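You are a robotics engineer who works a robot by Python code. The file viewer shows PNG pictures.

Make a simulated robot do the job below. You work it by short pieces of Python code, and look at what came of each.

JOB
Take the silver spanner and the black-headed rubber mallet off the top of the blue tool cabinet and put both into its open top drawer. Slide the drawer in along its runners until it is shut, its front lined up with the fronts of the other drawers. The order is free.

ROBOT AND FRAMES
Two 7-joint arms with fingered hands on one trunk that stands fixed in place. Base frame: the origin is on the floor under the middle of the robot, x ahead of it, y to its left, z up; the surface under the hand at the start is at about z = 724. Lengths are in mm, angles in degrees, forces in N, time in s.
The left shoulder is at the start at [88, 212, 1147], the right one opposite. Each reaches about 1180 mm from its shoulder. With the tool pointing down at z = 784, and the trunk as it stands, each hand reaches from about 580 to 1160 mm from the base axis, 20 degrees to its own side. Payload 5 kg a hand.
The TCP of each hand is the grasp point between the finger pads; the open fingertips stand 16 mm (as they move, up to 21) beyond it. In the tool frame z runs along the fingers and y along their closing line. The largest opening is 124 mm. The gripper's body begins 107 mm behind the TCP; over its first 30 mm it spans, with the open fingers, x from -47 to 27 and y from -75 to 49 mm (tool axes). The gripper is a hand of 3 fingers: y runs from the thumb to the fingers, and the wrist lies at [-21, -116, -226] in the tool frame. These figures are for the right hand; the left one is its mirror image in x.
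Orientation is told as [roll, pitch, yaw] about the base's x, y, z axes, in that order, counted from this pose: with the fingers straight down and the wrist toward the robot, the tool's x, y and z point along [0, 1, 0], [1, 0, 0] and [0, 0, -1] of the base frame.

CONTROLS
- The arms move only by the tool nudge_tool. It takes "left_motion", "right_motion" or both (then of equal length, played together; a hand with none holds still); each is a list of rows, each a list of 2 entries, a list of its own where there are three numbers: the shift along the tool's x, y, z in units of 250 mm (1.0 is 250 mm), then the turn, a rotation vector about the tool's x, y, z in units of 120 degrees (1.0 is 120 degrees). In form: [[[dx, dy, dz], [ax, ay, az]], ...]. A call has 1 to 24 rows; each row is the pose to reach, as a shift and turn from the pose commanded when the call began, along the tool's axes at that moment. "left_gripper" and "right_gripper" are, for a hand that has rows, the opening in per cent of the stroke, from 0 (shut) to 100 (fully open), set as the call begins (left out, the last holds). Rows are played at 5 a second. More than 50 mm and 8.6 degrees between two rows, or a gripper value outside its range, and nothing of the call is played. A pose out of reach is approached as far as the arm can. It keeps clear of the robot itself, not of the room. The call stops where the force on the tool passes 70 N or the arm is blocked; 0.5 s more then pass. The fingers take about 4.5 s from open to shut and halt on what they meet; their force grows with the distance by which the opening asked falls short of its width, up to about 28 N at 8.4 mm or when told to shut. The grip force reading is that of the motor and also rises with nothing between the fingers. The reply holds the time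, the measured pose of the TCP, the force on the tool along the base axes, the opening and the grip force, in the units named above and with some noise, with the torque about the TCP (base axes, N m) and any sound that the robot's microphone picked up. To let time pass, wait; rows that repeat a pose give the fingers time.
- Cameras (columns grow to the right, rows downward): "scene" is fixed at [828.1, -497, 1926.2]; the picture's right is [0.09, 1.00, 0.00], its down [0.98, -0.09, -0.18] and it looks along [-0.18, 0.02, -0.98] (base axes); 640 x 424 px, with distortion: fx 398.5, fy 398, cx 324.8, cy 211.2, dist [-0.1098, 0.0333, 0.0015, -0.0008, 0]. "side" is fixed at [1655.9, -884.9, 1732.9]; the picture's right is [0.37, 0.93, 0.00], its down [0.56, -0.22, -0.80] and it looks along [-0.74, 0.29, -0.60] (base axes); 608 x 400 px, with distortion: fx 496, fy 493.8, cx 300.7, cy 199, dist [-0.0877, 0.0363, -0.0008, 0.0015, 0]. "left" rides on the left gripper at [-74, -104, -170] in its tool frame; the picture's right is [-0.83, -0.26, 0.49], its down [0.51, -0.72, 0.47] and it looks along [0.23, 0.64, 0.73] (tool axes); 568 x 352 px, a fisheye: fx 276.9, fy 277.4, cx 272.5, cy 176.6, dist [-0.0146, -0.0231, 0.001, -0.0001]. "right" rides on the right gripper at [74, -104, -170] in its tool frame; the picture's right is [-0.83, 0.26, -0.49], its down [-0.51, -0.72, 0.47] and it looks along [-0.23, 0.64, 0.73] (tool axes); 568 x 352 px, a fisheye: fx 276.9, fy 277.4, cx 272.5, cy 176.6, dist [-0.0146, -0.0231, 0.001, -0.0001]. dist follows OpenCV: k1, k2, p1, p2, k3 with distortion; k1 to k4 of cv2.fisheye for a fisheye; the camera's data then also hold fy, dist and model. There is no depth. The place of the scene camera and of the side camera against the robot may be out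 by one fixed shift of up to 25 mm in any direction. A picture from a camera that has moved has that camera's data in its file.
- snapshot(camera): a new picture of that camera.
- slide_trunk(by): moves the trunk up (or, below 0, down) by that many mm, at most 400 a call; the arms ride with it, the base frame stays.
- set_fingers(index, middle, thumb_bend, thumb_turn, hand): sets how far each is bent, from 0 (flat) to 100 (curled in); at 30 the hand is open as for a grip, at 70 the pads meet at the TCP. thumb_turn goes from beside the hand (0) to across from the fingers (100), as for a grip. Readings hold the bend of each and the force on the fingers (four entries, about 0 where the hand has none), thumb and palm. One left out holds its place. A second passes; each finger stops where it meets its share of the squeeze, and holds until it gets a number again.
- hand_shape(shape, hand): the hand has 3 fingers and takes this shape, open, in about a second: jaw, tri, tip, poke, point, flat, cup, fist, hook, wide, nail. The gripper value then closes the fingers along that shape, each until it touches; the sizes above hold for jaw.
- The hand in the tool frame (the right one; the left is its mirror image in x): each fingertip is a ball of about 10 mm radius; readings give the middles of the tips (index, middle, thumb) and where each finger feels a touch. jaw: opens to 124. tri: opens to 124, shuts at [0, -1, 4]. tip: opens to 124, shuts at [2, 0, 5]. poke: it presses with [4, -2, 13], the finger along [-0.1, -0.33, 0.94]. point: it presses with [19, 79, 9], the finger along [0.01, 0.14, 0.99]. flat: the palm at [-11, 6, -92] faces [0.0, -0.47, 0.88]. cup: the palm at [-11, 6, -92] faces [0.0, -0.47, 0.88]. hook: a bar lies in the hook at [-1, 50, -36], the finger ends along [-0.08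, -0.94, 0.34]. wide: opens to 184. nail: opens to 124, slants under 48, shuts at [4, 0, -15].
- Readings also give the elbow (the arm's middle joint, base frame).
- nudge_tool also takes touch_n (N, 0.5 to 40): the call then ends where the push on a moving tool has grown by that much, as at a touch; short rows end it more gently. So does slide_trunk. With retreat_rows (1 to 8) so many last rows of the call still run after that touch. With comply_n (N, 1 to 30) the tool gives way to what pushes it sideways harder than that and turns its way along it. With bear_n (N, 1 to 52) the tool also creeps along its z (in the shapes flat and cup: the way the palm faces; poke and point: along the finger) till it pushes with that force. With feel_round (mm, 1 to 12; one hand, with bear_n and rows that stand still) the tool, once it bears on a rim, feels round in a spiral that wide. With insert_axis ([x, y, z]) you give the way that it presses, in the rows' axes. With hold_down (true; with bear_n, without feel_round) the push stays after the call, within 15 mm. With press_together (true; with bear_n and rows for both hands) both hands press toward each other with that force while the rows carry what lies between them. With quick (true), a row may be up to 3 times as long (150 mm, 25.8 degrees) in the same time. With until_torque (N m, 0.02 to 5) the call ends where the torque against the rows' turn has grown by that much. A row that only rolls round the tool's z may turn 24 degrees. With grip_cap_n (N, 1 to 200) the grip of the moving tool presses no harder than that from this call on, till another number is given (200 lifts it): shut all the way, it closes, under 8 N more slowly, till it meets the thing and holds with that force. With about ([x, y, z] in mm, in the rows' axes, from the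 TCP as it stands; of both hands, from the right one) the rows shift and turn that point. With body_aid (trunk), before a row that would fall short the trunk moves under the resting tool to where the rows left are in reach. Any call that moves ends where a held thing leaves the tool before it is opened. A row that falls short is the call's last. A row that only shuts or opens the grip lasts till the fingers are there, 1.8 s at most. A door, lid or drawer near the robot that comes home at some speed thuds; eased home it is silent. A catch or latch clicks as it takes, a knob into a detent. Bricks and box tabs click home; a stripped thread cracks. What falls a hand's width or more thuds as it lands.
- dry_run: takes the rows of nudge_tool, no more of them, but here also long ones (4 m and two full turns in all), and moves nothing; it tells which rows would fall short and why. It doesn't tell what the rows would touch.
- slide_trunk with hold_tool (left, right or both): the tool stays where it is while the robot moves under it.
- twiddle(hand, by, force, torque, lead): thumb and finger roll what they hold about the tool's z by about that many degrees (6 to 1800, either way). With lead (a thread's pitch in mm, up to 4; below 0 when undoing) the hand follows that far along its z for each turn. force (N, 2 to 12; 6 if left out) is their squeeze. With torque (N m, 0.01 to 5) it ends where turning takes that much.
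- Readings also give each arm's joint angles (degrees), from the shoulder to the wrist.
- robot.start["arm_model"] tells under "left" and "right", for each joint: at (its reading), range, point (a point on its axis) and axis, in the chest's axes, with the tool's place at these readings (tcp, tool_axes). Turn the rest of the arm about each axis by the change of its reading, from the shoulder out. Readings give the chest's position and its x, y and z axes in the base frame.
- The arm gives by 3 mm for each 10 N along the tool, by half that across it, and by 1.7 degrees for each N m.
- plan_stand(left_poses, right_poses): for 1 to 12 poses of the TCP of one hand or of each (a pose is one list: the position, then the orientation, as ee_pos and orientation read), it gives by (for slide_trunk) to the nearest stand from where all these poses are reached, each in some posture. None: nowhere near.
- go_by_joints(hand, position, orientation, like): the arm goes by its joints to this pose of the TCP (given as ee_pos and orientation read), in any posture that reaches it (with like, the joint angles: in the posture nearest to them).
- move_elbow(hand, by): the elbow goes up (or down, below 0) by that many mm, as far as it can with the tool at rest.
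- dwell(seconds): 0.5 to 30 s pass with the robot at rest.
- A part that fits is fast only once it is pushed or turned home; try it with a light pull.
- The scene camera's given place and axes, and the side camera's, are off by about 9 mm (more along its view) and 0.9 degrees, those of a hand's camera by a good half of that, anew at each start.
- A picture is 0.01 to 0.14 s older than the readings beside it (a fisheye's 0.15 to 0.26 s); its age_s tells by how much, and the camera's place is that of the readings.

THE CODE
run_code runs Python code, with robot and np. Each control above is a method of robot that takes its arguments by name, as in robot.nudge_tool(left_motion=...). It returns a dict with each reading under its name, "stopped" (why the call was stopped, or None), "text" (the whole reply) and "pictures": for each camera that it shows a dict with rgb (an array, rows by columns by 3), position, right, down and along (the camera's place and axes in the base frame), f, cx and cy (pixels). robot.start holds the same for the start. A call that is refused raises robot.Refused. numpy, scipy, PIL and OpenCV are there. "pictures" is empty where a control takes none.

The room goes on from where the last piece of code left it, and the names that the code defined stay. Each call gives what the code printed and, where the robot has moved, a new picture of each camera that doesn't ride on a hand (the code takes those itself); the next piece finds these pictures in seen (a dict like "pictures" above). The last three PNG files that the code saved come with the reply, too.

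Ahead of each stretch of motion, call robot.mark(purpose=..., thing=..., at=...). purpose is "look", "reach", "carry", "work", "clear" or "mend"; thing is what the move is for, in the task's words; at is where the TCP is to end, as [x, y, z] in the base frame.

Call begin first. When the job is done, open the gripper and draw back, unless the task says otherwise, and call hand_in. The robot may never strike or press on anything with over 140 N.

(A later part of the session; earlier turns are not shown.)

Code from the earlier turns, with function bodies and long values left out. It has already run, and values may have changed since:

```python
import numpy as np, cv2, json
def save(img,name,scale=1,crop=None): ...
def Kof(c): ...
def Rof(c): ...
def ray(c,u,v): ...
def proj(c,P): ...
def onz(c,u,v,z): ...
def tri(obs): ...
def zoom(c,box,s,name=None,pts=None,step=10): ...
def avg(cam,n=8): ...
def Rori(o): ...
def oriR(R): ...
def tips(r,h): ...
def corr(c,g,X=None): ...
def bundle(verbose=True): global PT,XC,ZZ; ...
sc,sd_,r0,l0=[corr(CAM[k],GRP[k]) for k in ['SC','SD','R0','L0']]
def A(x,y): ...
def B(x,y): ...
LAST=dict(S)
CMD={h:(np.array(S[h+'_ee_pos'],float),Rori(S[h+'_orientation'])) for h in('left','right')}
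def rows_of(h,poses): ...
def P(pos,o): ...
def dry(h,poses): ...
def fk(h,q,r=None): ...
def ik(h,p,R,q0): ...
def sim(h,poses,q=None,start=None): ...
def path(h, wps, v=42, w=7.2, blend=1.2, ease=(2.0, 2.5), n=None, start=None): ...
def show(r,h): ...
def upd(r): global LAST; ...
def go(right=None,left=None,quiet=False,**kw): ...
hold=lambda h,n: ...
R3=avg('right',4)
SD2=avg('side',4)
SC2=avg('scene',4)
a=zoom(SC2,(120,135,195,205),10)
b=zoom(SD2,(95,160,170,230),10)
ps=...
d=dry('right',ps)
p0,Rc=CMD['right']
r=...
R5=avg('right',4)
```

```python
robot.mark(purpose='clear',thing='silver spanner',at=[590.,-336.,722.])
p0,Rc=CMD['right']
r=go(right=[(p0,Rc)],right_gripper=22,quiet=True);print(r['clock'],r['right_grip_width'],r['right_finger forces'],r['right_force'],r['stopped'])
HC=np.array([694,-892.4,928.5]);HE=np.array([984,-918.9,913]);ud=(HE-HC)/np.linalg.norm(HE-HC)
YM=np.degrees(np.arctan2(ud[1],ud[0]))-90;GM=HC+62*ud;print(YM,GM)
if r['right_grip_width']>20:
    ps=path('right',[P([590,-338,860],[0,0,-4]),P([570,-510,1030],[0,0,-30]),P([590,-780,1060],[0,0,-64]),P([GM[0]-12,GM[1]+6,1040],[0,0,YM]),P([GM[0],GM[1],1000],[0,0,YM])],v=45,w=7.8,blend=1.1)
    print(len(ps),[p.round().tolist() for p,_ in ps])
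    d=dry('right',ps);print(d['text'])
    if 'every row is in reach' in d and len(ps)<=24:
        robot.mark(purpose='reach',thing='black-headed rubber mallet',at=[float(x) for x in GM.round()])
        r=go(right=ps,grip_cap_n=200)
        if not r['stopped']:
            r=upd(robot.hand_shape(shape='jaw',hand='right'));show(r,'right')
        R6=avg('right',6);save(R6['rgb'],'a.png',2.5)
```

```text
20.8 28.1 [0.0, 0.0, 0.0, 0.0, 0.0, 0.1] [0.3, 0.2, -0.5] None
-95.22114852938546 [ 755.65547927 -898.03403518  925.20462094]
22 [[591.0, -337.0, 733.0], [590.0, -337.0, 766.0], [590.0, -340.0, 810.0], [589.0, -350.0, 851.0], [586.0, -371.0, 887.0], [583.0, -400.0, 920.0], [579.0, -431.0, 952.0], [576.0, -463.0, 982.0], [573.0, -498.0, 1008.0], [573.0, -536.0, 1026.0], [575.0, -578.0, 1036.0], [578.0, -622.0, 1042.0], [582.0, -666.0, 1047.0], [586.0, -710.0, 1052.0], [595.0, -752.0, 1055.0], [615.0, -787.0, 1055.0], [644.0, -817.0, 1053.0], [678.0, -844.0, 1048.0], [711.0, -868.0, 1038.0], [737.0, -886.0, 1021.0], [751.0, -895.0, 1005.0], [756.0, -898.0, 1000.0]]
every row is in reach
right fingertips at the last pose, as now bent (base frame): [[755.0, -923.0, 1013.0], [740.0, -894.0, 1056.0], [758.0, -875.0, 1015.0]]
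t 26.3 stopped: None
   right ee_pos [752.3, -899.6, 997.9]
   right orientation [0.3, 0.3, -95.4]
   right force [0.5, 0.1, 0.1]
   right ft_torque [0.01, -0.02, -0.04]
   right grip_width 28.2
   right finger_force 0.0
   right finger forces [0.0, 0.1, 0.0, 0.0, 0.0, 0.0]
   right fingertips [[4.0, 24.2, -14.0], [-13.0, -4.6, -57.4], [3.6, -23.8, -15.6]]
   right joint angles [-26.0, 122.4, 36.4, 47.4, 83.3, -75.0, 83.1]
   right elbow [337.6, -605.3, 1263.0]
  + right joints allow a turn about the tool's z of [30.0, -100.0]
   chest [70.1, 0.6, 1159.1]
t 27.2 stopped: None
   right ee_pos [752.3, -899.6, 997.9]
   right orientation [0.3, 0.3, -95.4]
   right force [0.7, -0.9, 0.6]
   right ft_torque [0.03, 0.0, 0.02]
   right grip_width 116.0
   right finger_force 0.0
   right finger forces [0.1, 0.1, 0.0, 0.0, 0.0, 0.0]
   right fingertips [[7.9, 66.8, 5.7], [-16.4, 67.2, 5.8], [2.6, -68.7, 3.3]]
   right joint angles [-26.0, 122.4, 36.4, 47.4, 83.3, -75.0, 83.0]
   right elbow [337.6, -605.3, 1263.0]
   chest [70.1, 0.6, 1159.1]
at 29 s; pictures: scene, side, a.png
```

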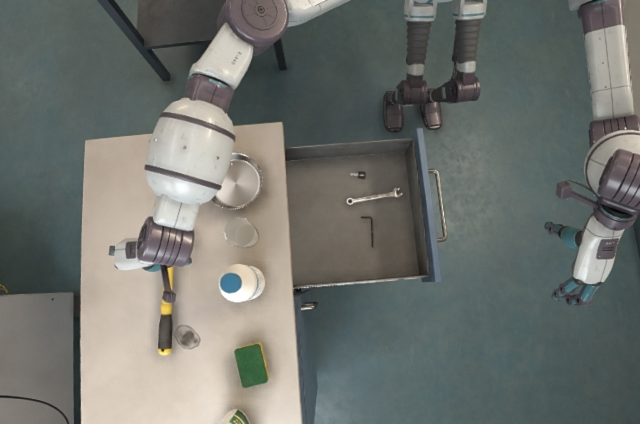

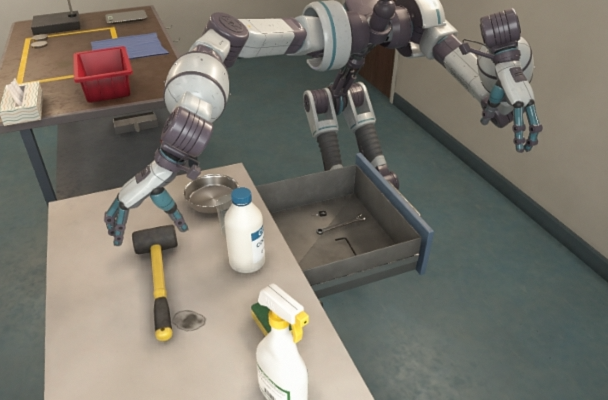

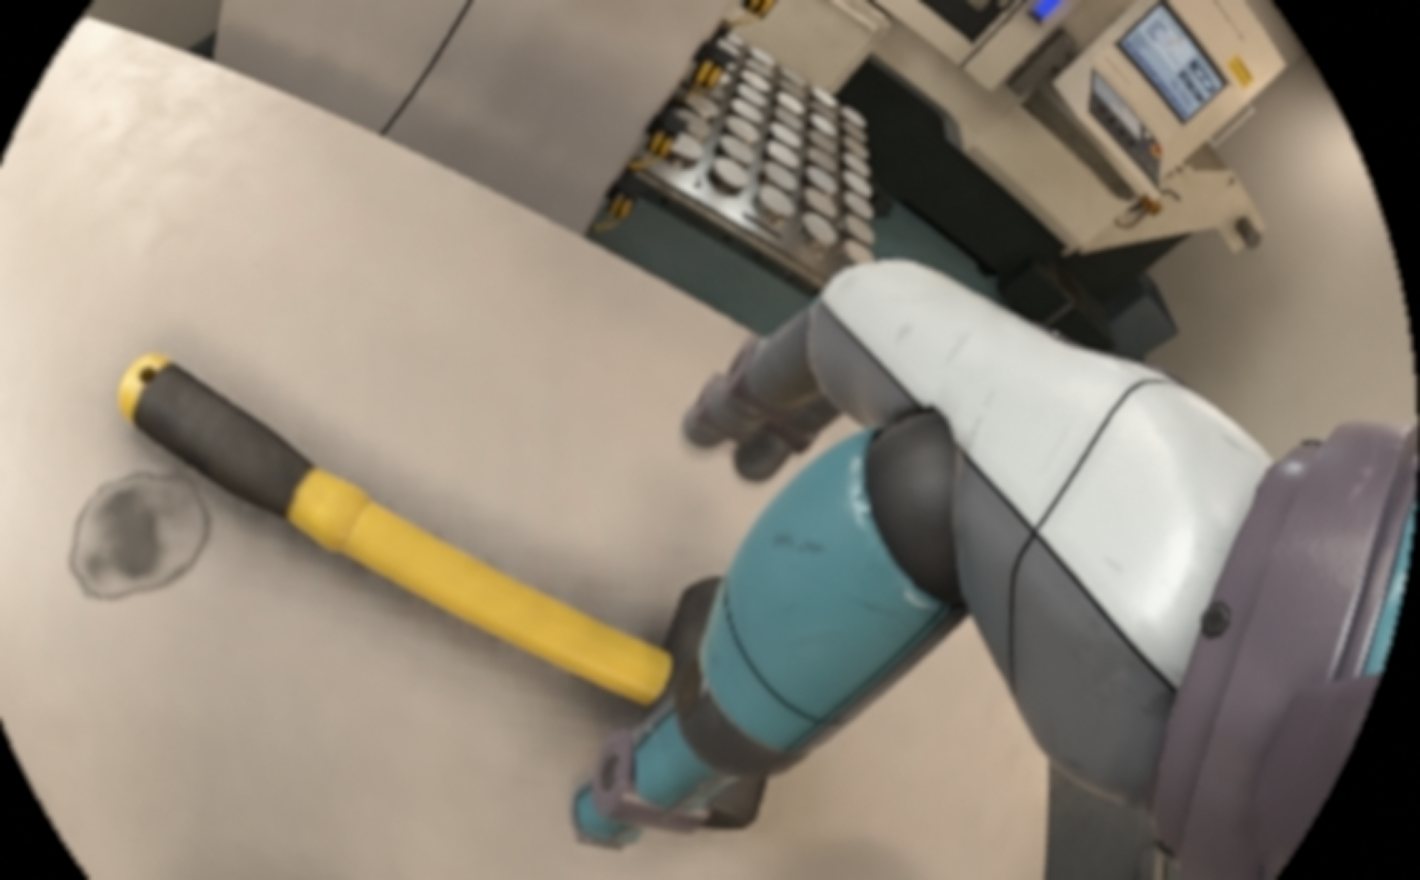

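```python
def sync(h): CMD[h]=(np.array(LAST[h+'_ee_pos'],float),Rori(LAST[h+'_orientation']))
sync('right')
r6=corr(R6,2)
zoom(R6,(20,120,320,340),4,'a.png',pts=proj(r6,[HC+28.5*ud,GM,HC+150*ud,PT['hole'],PT['stain']]))
print(onz(r6,662/2.5,679/2.5,927),onz(r6,570/2.5,636/2.5,925),onz(r6,370/2.5,535/2.5,920))
print(tri([(r6,662/2.5-.3,679/2.5-.3),(sc,*A(496,697)),(sd_,*B(578,486))]))
s_=corr(seen['scene'],0);print('spanner',onz(s_,350.5,200.7,729),onz(s_,402,192,727))
```

```text
[ 721.05378958 -897.75766609  927.        ] [ 763.82155124 -901.91649471  925.        ] [ 853.15721247 -908.71877019  920.        ]
(array([ 722.2, -895.4,  928.2]), [2.0, 1.2, 0.8])
spanner [ 595.95076069 -409.7101061   729.        ] [ 580.92334194 -248.6273256   727.        ]
at 29 s; pictures: a.png
```

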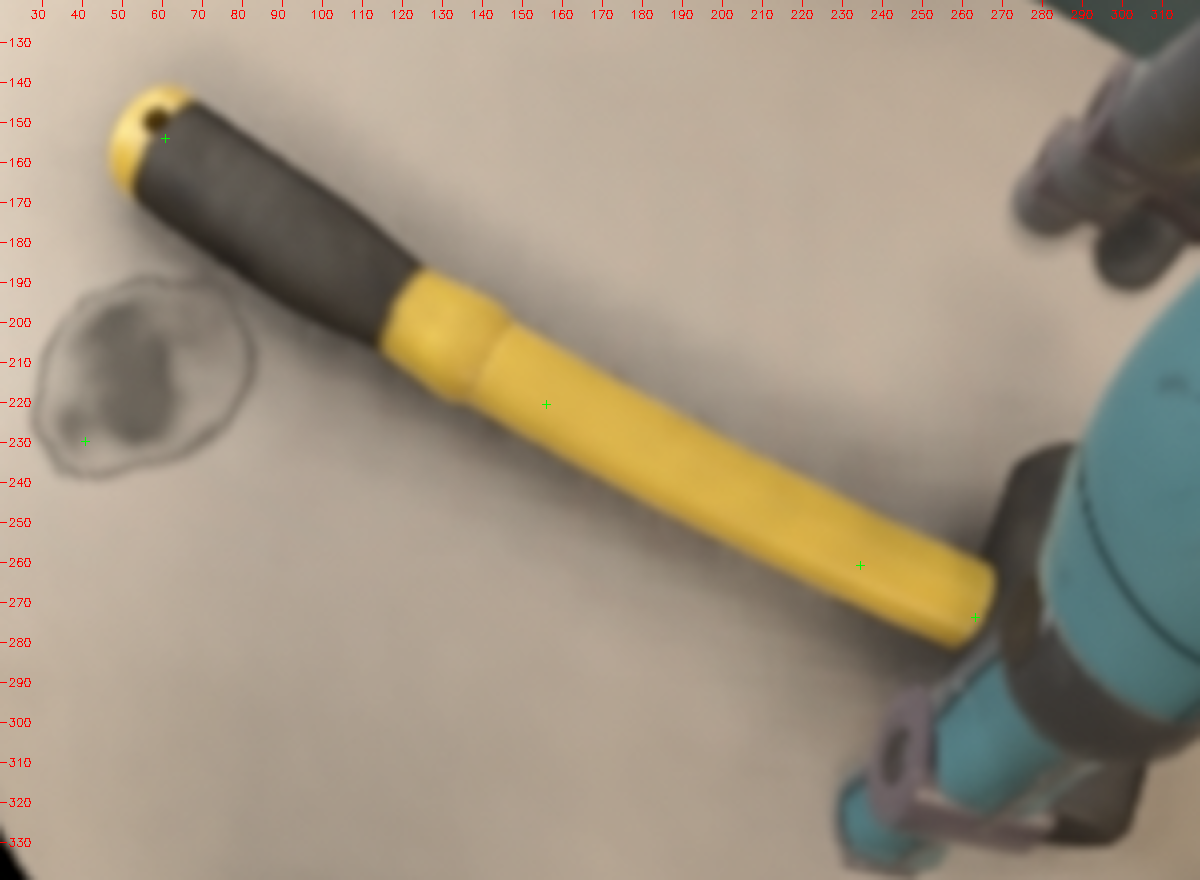

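```python
gm=np.array([755.5,-900.3,925.]);Rm=Rori([0,0,-95.0])
r=go(right=path('right',[(gm,Rm)],v=14,ease=(1.5,3)),right_gripper=42);sync('right')
R7=avg('right',4);zoom(R7,(120,120,380,340),5,'a.png')
zoom(avg('side',4),(110,170,230,290),8,'b.png')
```

```text
t 33.0 stopped: None
   right ee_pos [755.8, -901.3, 925.3]
   right orientation [0.1, -0.2, -94.9]
   right force [-0.2, -0.5, -0.2]
   right ft_torque [-0.03, 0.02, 0.0]
   right grip_width 51.6
   right finger_force 0.1
   right finger forces [0.0, 0.1, 0.0, 0.0, 0.0, 0.0]
   right fingertips [[8.0, 36.0, 4.5], [-16.4, 35.7, 5.3], [-0.1, -36.7, 4.7]]
   right joint angles [-32.1, 122.2, 36.2, 47.9, 83.7, -69.9, 86.4]
   right elbow [345.8, -605.8, 1236.2]
  + right joints allow a turn about the tool's z of [20.0, -100.0]
   chest [70.1, 0.6, 1159.1]
at 33 s; pictures: scene, side, a.png, b.png
```

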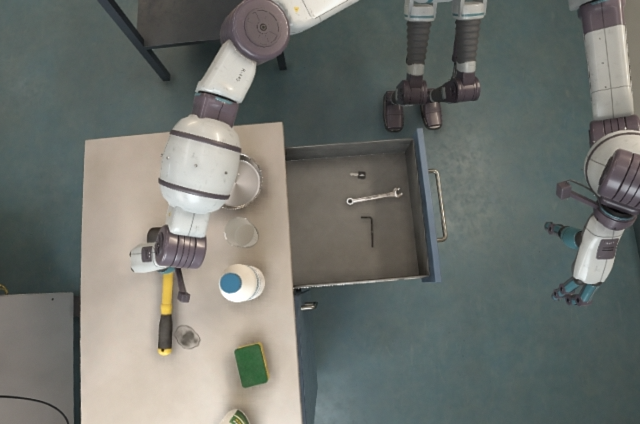

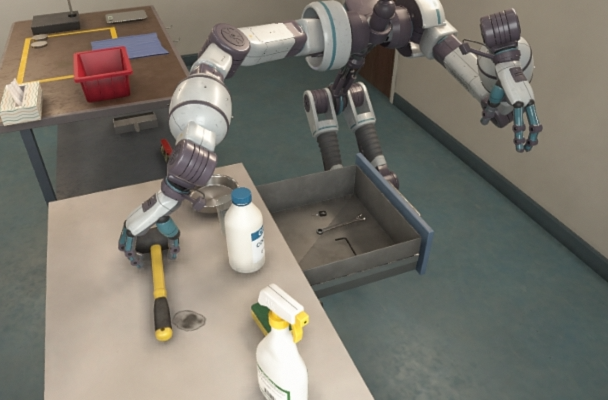

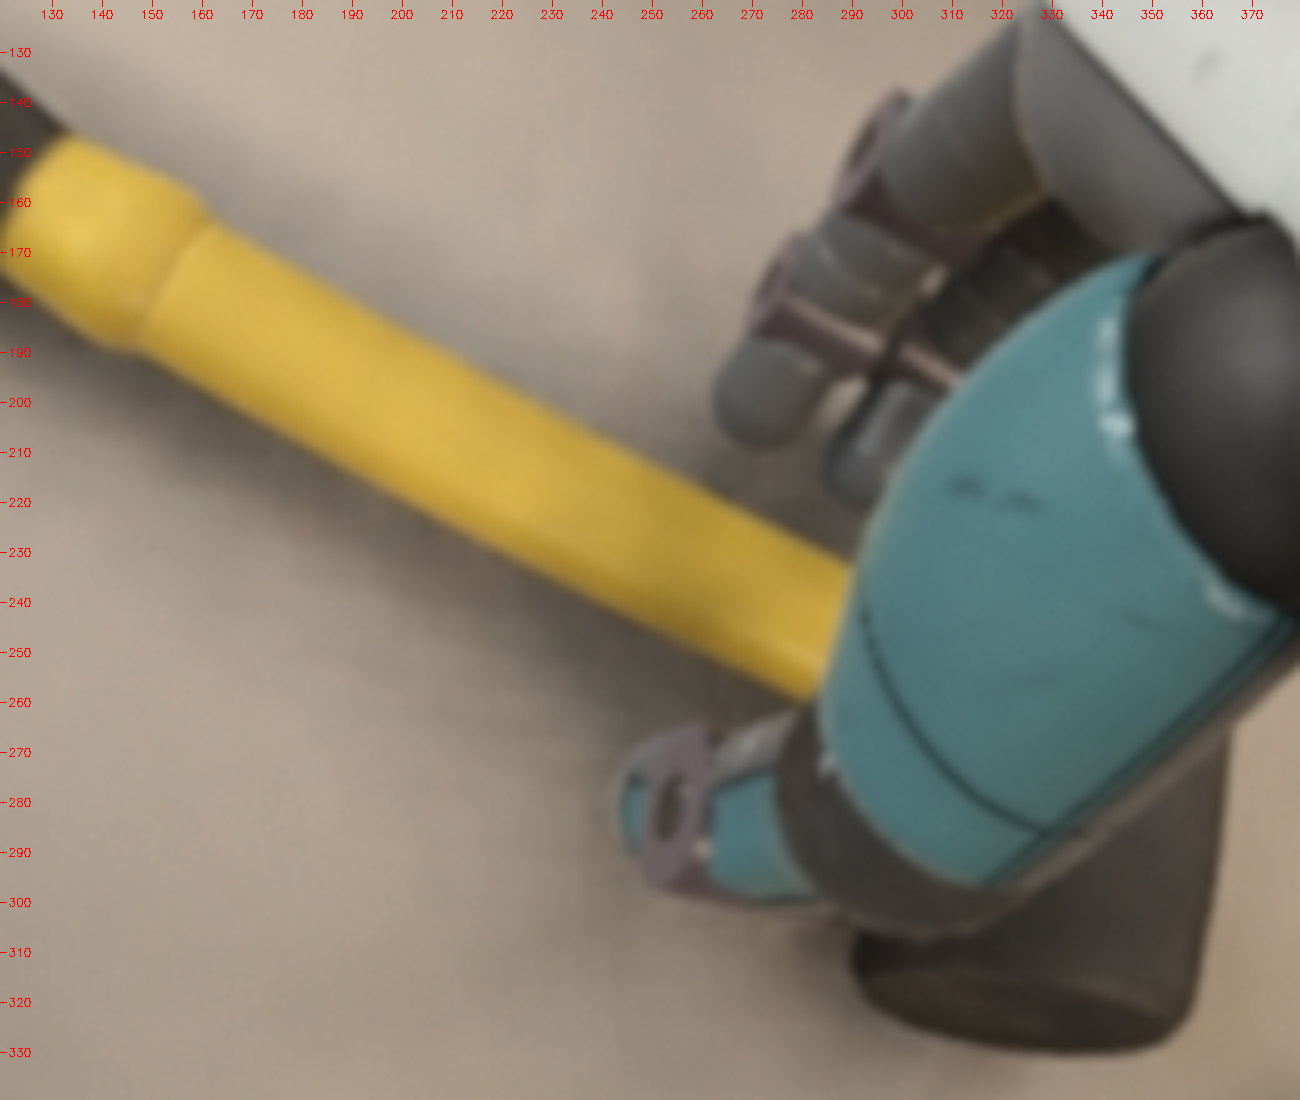

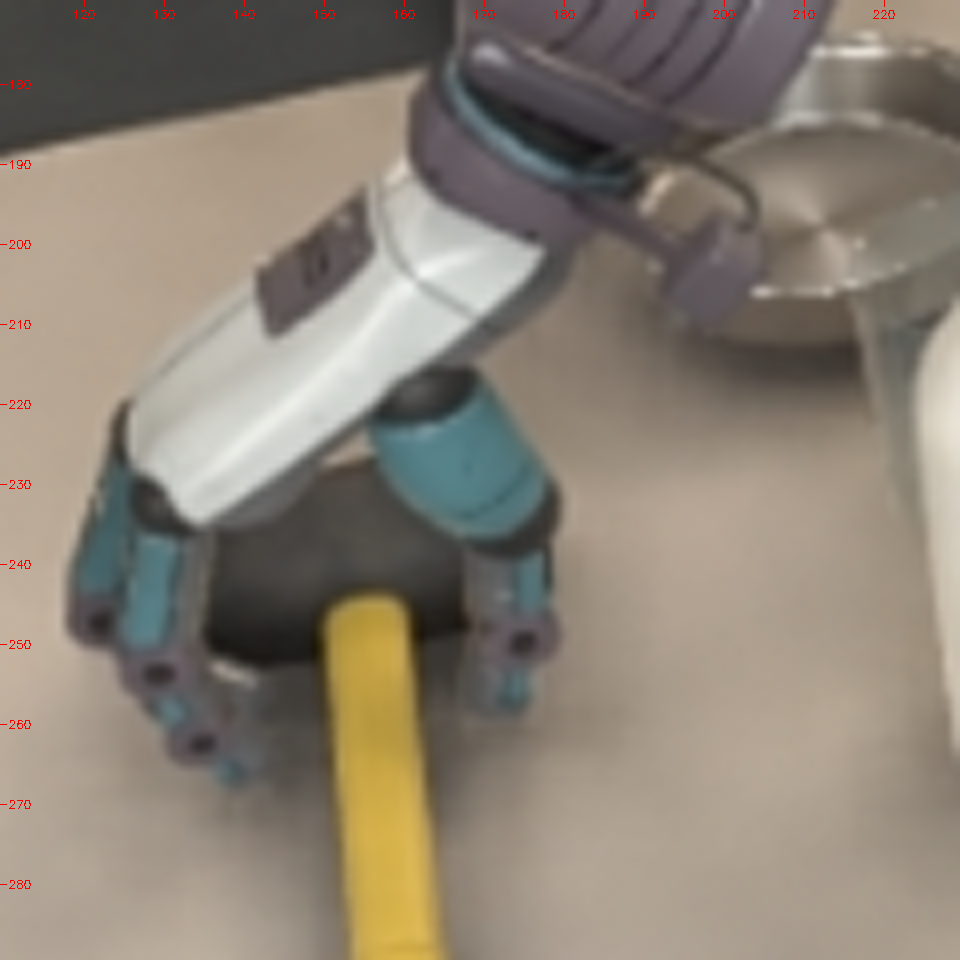

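```python
r=go(right=hold('right',1),right_gripper=0)
if r['right_finger_force']>15 and r['right_grip_width']>12:
    robot.mark(purpose='carry',thing='black-headed rubber mallet',at=[575.,-495.,749.])
    p0,Rc=CMD['right']
    r=go(right=[(p0+[0,0,z],Rc) for z in (4,14,28,40,45)])
R8=avg('right',4);save(R8['rgb'],'a.png',2.5)
SD3=avg('side',4);zoom(SD3,(100,150,280,350),5,'b.png')
```

```text
t 35.1 stopped: None
   right ee_pos [754.8, -900.9, 925.2]
   right orientation [0.1, -0.2, -95.0]
   right force [-0.8, 2.6, 0.9]
   right ft_torque [-0.01, 0.04, -0.06]
   right grip_width 16.8
   right finger_force 28.1
   right finger forces [16.4, 8.1, 0.0, 0.0, 26.6, 0.0]
   right fingertips [[10.3, 17.1, 5.7], [-15.8, 17.4, 4.1], [0.9, -19.3, 3.4]]
   right joint angles [-32.1, 122.2, 36.2, 48.0, 83.7, -69.9, 86.6]
   right elbow [345.8, -605.8, 1236.2]
  + left_mean force [0.1, 0.06, 0.15]
  + right_mean force [-0.17, 0.26, 0.15]
  + right_touch [[9.6, 10.1, 4.3], [-15.3, 9.5, 2.8], [0.9, -12.7, 2.5]]
  + right joints allow a turn about the tool's z of [20.0, -100.0]
   chest [69.9, 0.7, 1159.1]
t 37.2 stopped: None
   right ee_pos [756.1, -899.7, 972.4]
   right orientation [0.1, -0.2, -95.0]
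   right force [0.6, 0.6, -4.7]
   right ft_torque [-0.02, -0.09, 0.02]
   right grip_width 16.7
   right finger_force 27.9
   right finger forces [17.2, 8.2, 0.0, 0.0, 25.3, 0.1]
   right fingertips [[9.1, 17.7, 5.5], [-15.2, 17.3, 3.6], [0.9, -19.3, 3.4]]
   right joint angles [-28.2, 122.5, 36.1, 47.6, 83.4, -73.1, 84.2]
   right elbow [345.3, -601.6, 1255.2]
  + right_touch [[7.7, 9.7, 4.3], [-15.0, 10.0, 2.4], [1.8, -11.9, 2.5]]
  + right joints allow a turn about the tool's z of [30.0, -100.0]
   chest [70.5, 0.0, 1159.1]
at 37 s; pictures: scene, side, a.png, b.png
```

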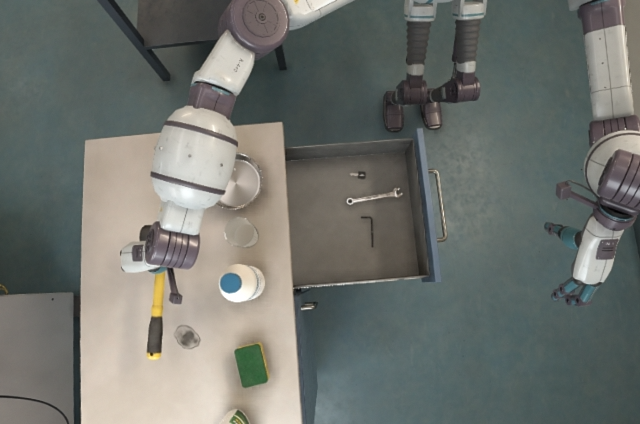

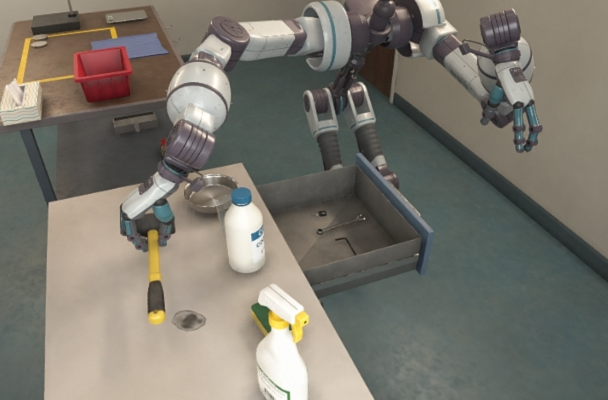

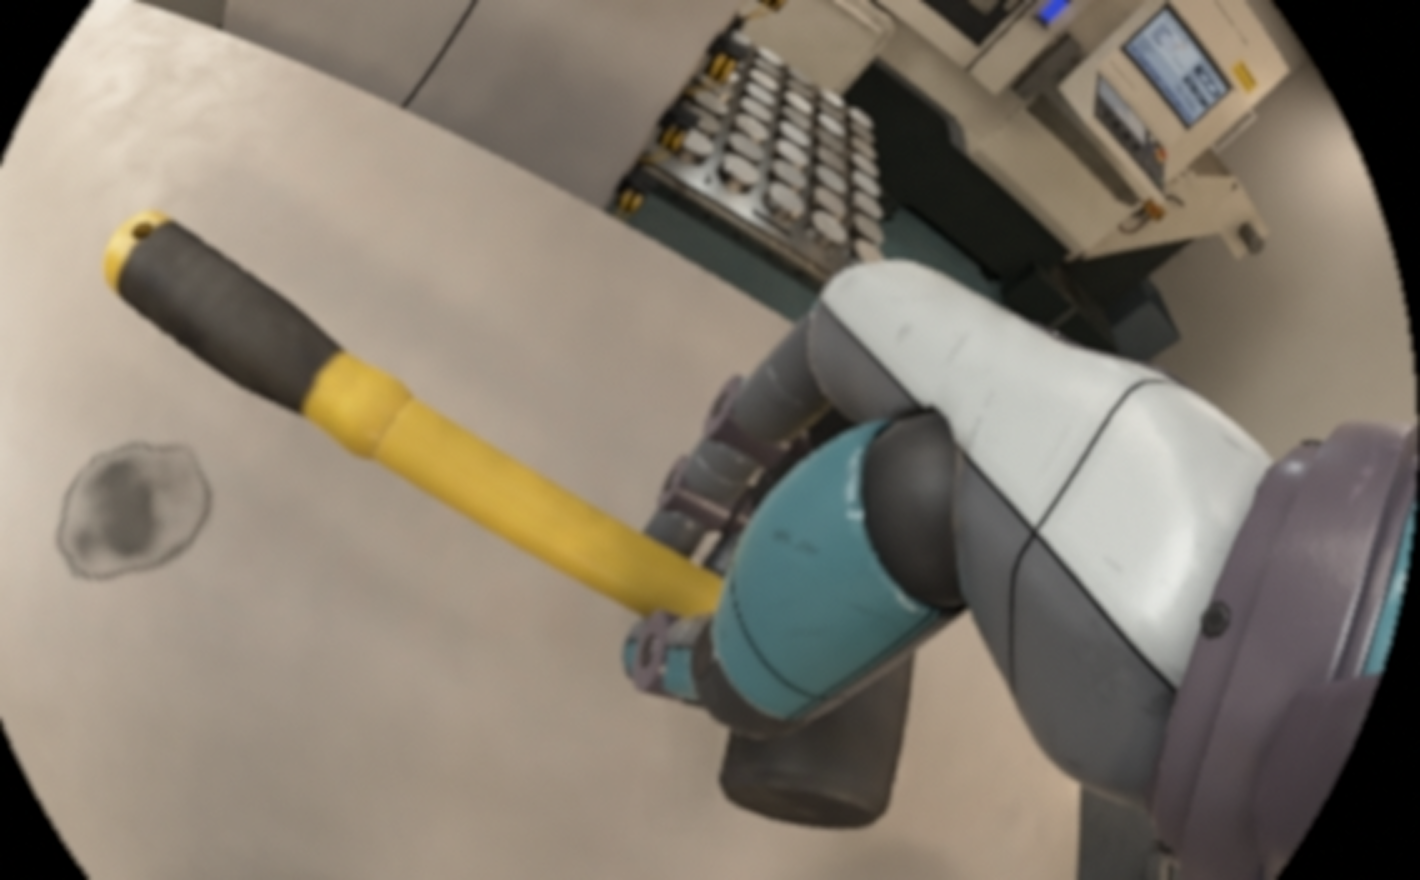

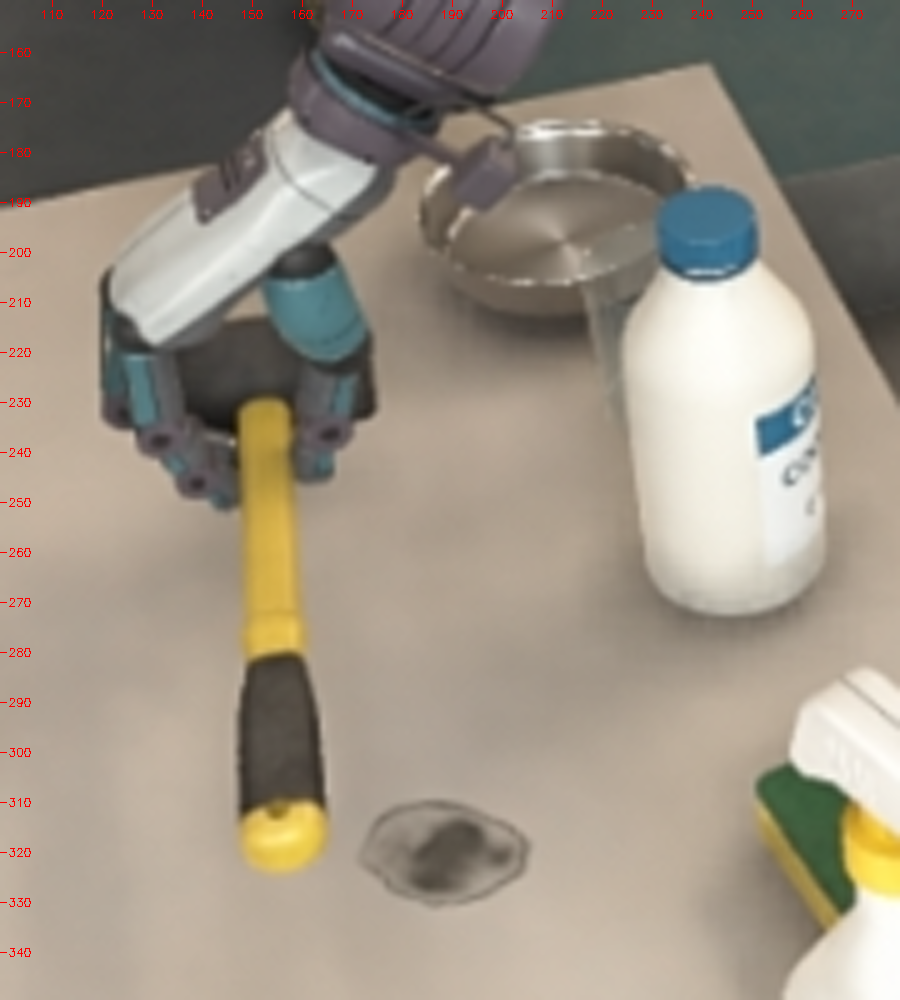

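```python
sync('right');p0,Rc=CMD['right']
H,e=tri([(corr(R8,2),143/2.5-.3,231/2.5-.3),(sd_,100+277/5-.5,150+810/5-.5)]);print(H,e,Rc.T@(H-p0))
ps=path('right',[P([720,-898,1030],[0,0,-95]),P([520,-840,1085],[0,0,-93]),P([505,-640,1085],[0,0,-91]),P([573,-497,1030],[0,0,-89]),P([575,-495,910],[0,0,-89])],v=40,blend=1.1,ease=(3,3.5))
print(len(ps))
for p,R in ps:
    seg=[p+R@np.array([s,0.015*s,0.055*s]) for s in np.linspace(-90,230,33)]
    def cyl(q,c,rad,top): 
        dr=max(0,np.hypot(q[0]-c[0],q[1]-c[1])-rad);return np.hypot(dr,max(0,q[2]-top))
    print(p.round(),'bottle',round(min(min(cyl(q,(820,-700),43,1060),cyl(q,(820,-700),25,1102)) for q in seg)),'cup',round(min(cyl(q,(700,-698),36,1002) for q in seg)))
d=dry('right',ps);print(d['text'])
if 'every row is in reach' in d and len(ps)<=24:
    r=go(right=ps);sync('right')
    R9=avg('right',4);save(R9['rgb'],'a.png',2.5);SC4=avg('scene',4);SD4=avg('side',4)
    zoom(SC4,(270,115,460,325),5,'b.png');zoom(SD4,(200,100,450,310),5,'c.png')
```

```text
[ 971.3 -923.2  980.6] [0.2, 0.2] [216.44321259   4.68325455  -7.80594966]
23
[ 752. -899.  977.] bottle 162 cup 159
[ 741. -898.  992.] bottle 162 cup 159
[ 720. -895. 1014.] bottle 161 cup 159
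[ 690. -889. 1033.] bottle 157 cup 158
[ 656. -879. 1047.] bottle 151 cup 155
[ 620. -869. 1057.] bottle 142 cup 150
[ 585. -858. 1067.] bottle 133 cup 145
[ 553. -843. 1076.] bottle 121 cup 136
[ 531. -821. 1082.] bottle 106 cup 121
[ 519. -789. 1084.] bottle 83 cup 98
[ 514. -752. 1085.] bottle 58 cup 78
[ 511. -713. 1085.] bottle 42 cup 71
[ 510. -675. 1083.] bottle 40 cup 69
[ 514. -638. 1078.] bottle 51 cup 68
[ 525. -603. 1069.] bottle 70 cup 80
[ 539. -569. 1057.] bottle 94 cup 101
[ 553. -538. 1042.] bottle 121 cup 127
[ 565. -514. 1022.] bottle 144 cup 148
[ 571. -501.  993.] bottle 157 cup 161
[ 574. -497.  959.] bottle 162 cup 166
[ 575. -496.  932.] bottle 163 cup 167
[ 575. -495.  915.] bottle 163 cup 167
[ 575. -495.  910.] bottle 163 cup 167
every row is in reach
right fingertips at the last pose, as now bent (base frame): [[584.0, -512.0, 904.0], [560.0, -513.0, 905.0], [576.0, -475.0, 906.0]]
t 43.2 stopped: None
   right ee_pos [574.4, -494.8, 909.9]
   right orientation [-0.2, 0.1, -88.9]
   right force [0.4, 0.2, -4.4]
   right ft_torque [0.0, -0.08, -0.01]
   right grip_width 16.5
   right finger_force 28.2
   right finger forces [16.8, 8.8, 0.0, 0.0, 25.5, 0.0]
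   right fingertips [[7.9, 17.4, 3.7], [-15.3, 16.9, 4.3], [0.5, -19.8, 3.0]]
   right joint angles [3.3, 121.6, 13.8, 124.5, 77.0, -86.5, 139.9]
   right elbow [249.5, -611.5, 1352.5]
  + right_touch [[7.6, 10.2, 3.3], [-15.5, 10.0, 3.1], [0.3, -13.5, 2.8]]
  + right joints allow a turn about the tool's z of [60.0, -90.0]
   chest [71.3, -0.6, 1158.3]
at 43 s; pictures: scene, side, a.png, b.png, c.png
```

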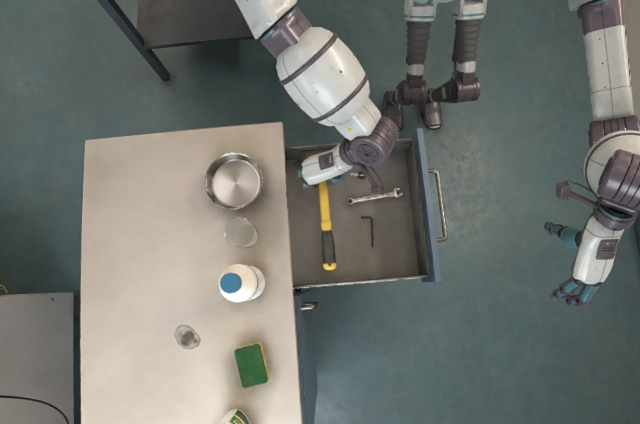

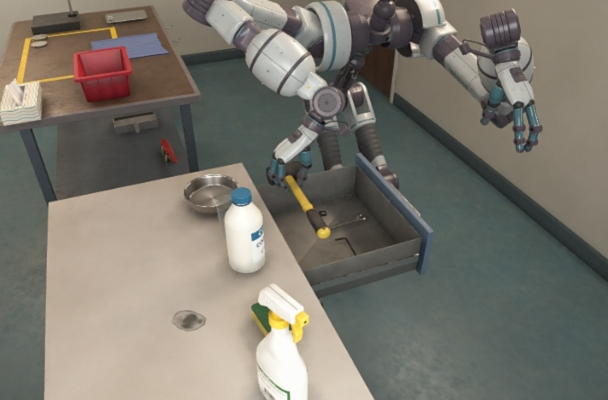

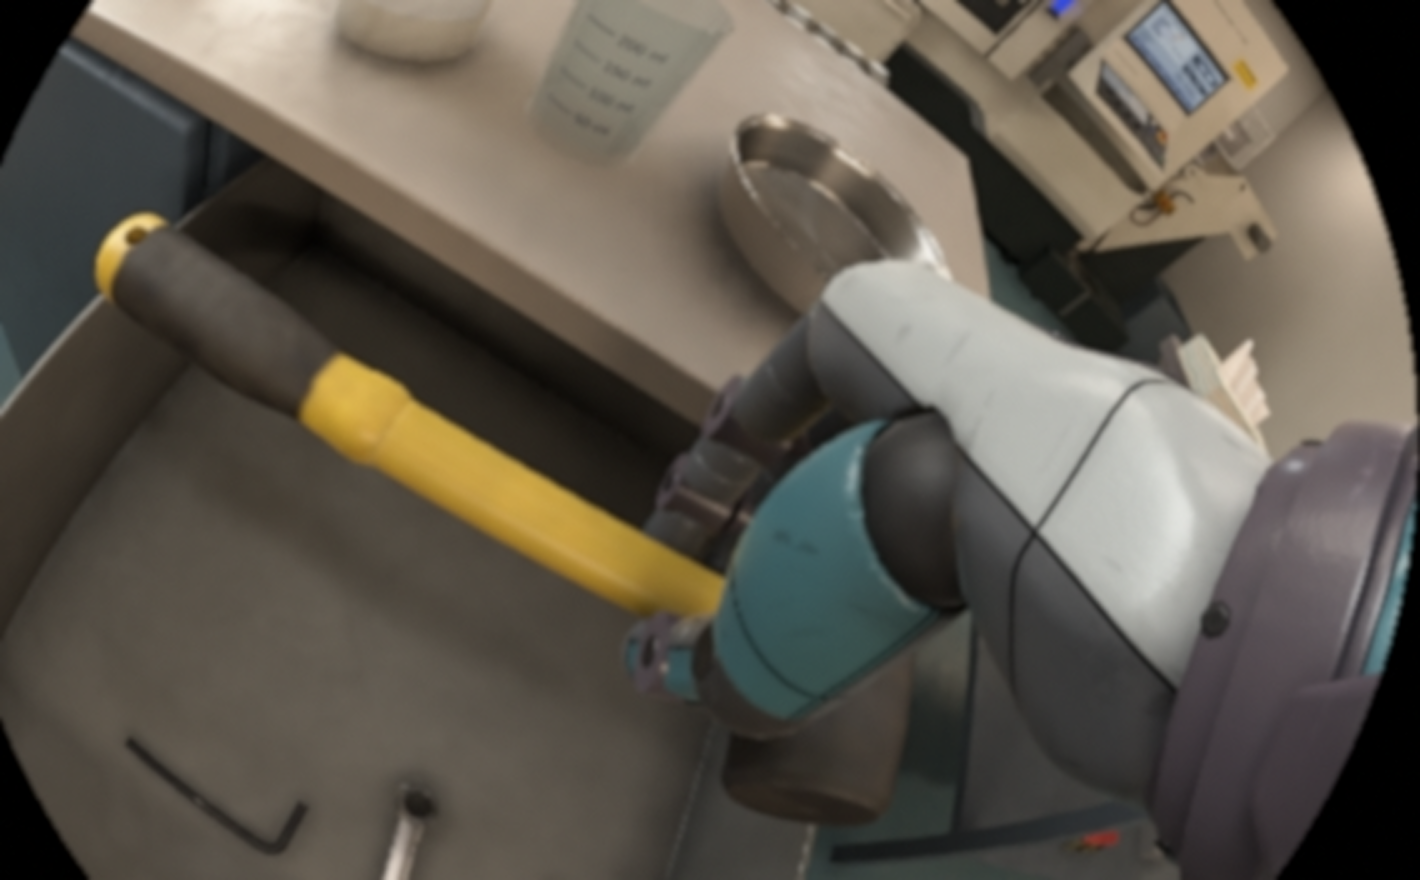

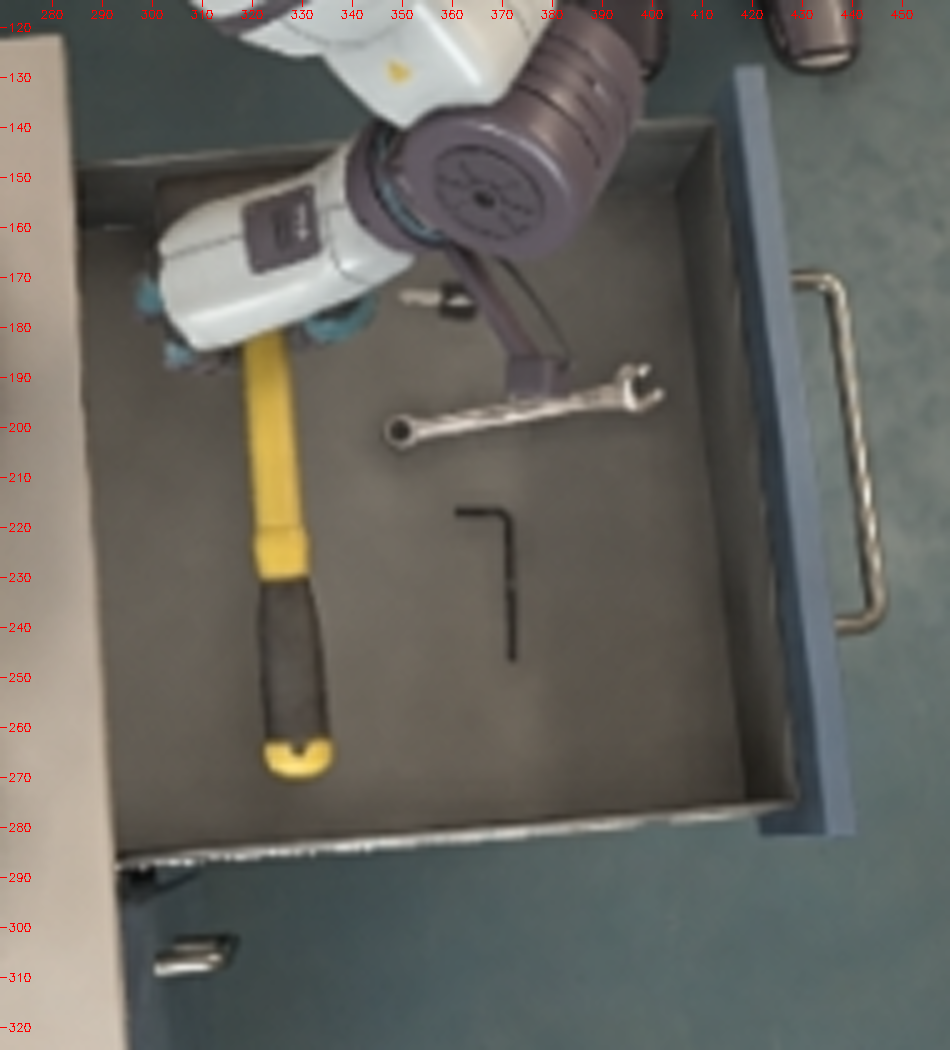

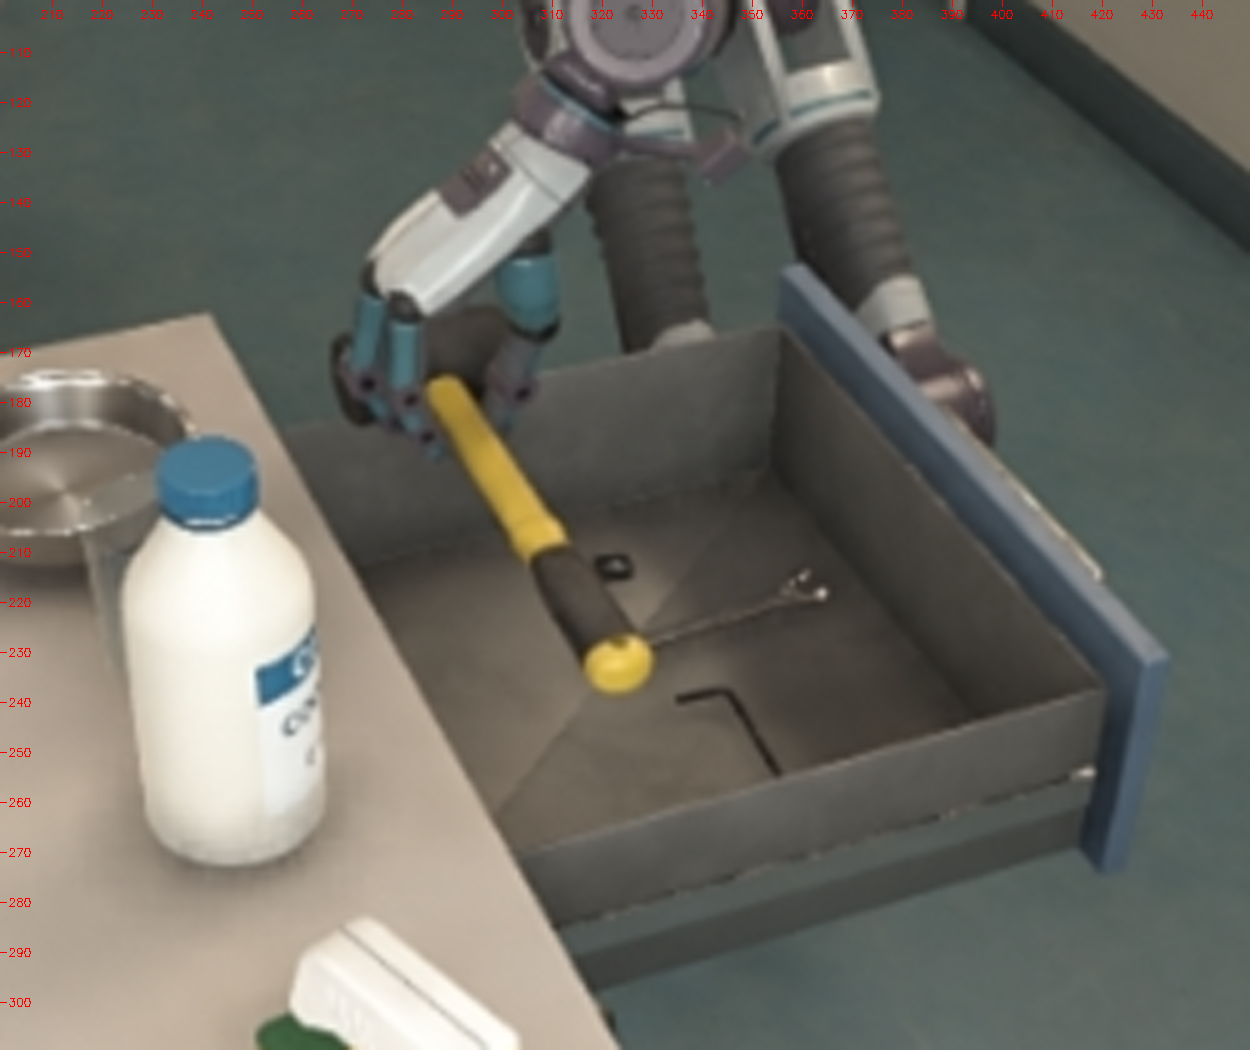

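```python
r9=corr(R9,2);p0,Rc=CMD['right']
H,e=tri([(r9,136/2.5-.3,235/2.5-.3),(sd_,200+621/5-.5,100+641/5-.5),(sc,270+298/5-.5,115+747/5-.5)]);print(H,e,Rc.T@(H-p0))
hn=onz(sc,270+230/5-.5,115+172/5-.5,920);print('head near edge',hn)
print('door corner',tri([(r9,183/2.5,130/2.5),(r0,20+1046/4,50+362/4)]),onz(r9,183/2.5,130/2.5,869),onz(r9,62/2.5,50/2.5,869))
tilt=float(np.clip(np.degrees(np.arctan2(H[2]-p0[2]+0.5,216))-0.5,0,4));print(tilt)
Rp=Rori([0,tilt,-89])
ps=path('right',[(np.array([575,-494,768.]),Rp)],v=32,ease=(2,2.5))
d=dry('right',ps+[(np.array([575,-494,745.]),Rp)]);print(d['text'])
if 'every row is in reach' in d and H[0]<805 and hn[0]>468:
    r=go(right=ps,quiet=True);print(r['stopped'],r['right_ee_pos'],r['right_force'])
    if not r['stopped']:
        r=go(right=[(np.array([575,-494,z]),Rp) for z in (764,760,756,753,750,747,744)],touch_n=5);sync('right')
    R10=avg('right',4);save(R10['rgb'],'a.png',2.5)
```

```text
[ 790.3 -491.7  917.5] [0.8, 1.6, 0.8] [215.89187358   1.03203302  -8.35546699]
head near edge [ 487.68646142 -503.43586296  920.        ]
door corner (array([ 863.1, -580. ,  873.3]), [0.5, 0.5]) [ 866.76931023 -583.42713333  869.        ] [1009.8575769 -585.0146156  869.       ]
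1.6475854282985098
every row is in reach
right fingertips at the last pose, as now bent (base frame): [[584.0, -511.0, 740.0], [561.0, -512.0, 740.0], [576.0, -475.0, 742.0]]
None [575.1, -495.1, 767.2] [0.1, -0.5, -5.7]
t 47.6 stopped: stopped in row 7 (right hand): the force on the tool changed by as much as was asked; the commanded pose now lies on the row's line, as far along as the tool got
   right ee_pos [575.4, -495.2, 749.1]
   right orientation [-0.1, 1.8, -88.8]
   right force [0.0, 0.2, -3.2]
   right ft_torque [0.03, -0.05, -0.03]
   right grip_width 16.8
   right finger_force 28.2
   right finger forces [17.2, 9.5, 0.0, 0.0, 26.1, 0.1]
   right fingertips [[7.9, 17.4, 3.7], [-15.6, 16.8, 3.6], [0.5, -19.8, 3.0]]
   right joint angles [-19.0, 123.3, 16.4, 119.8, 66.2, -75.2, 151.0]
   right elbow [324.0, -604.4, 1285.2]
  + right_touch [[7.7, 10.0, 4.6], [-15.6, 9.5, 2.4], [0.1, -13.0, 2.6]]
  + right joints allow a turn about the tool's z of [40.0, -360.0]
  + stopped in row 7 (right hand) the force on the tool changed by as much as was asked; the commanded pose now lies on the row's line, as far along as the tool got
   chest [71.1, -0.5, 1158.3]
at 48 s; pictures: scene, side, a.png
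```

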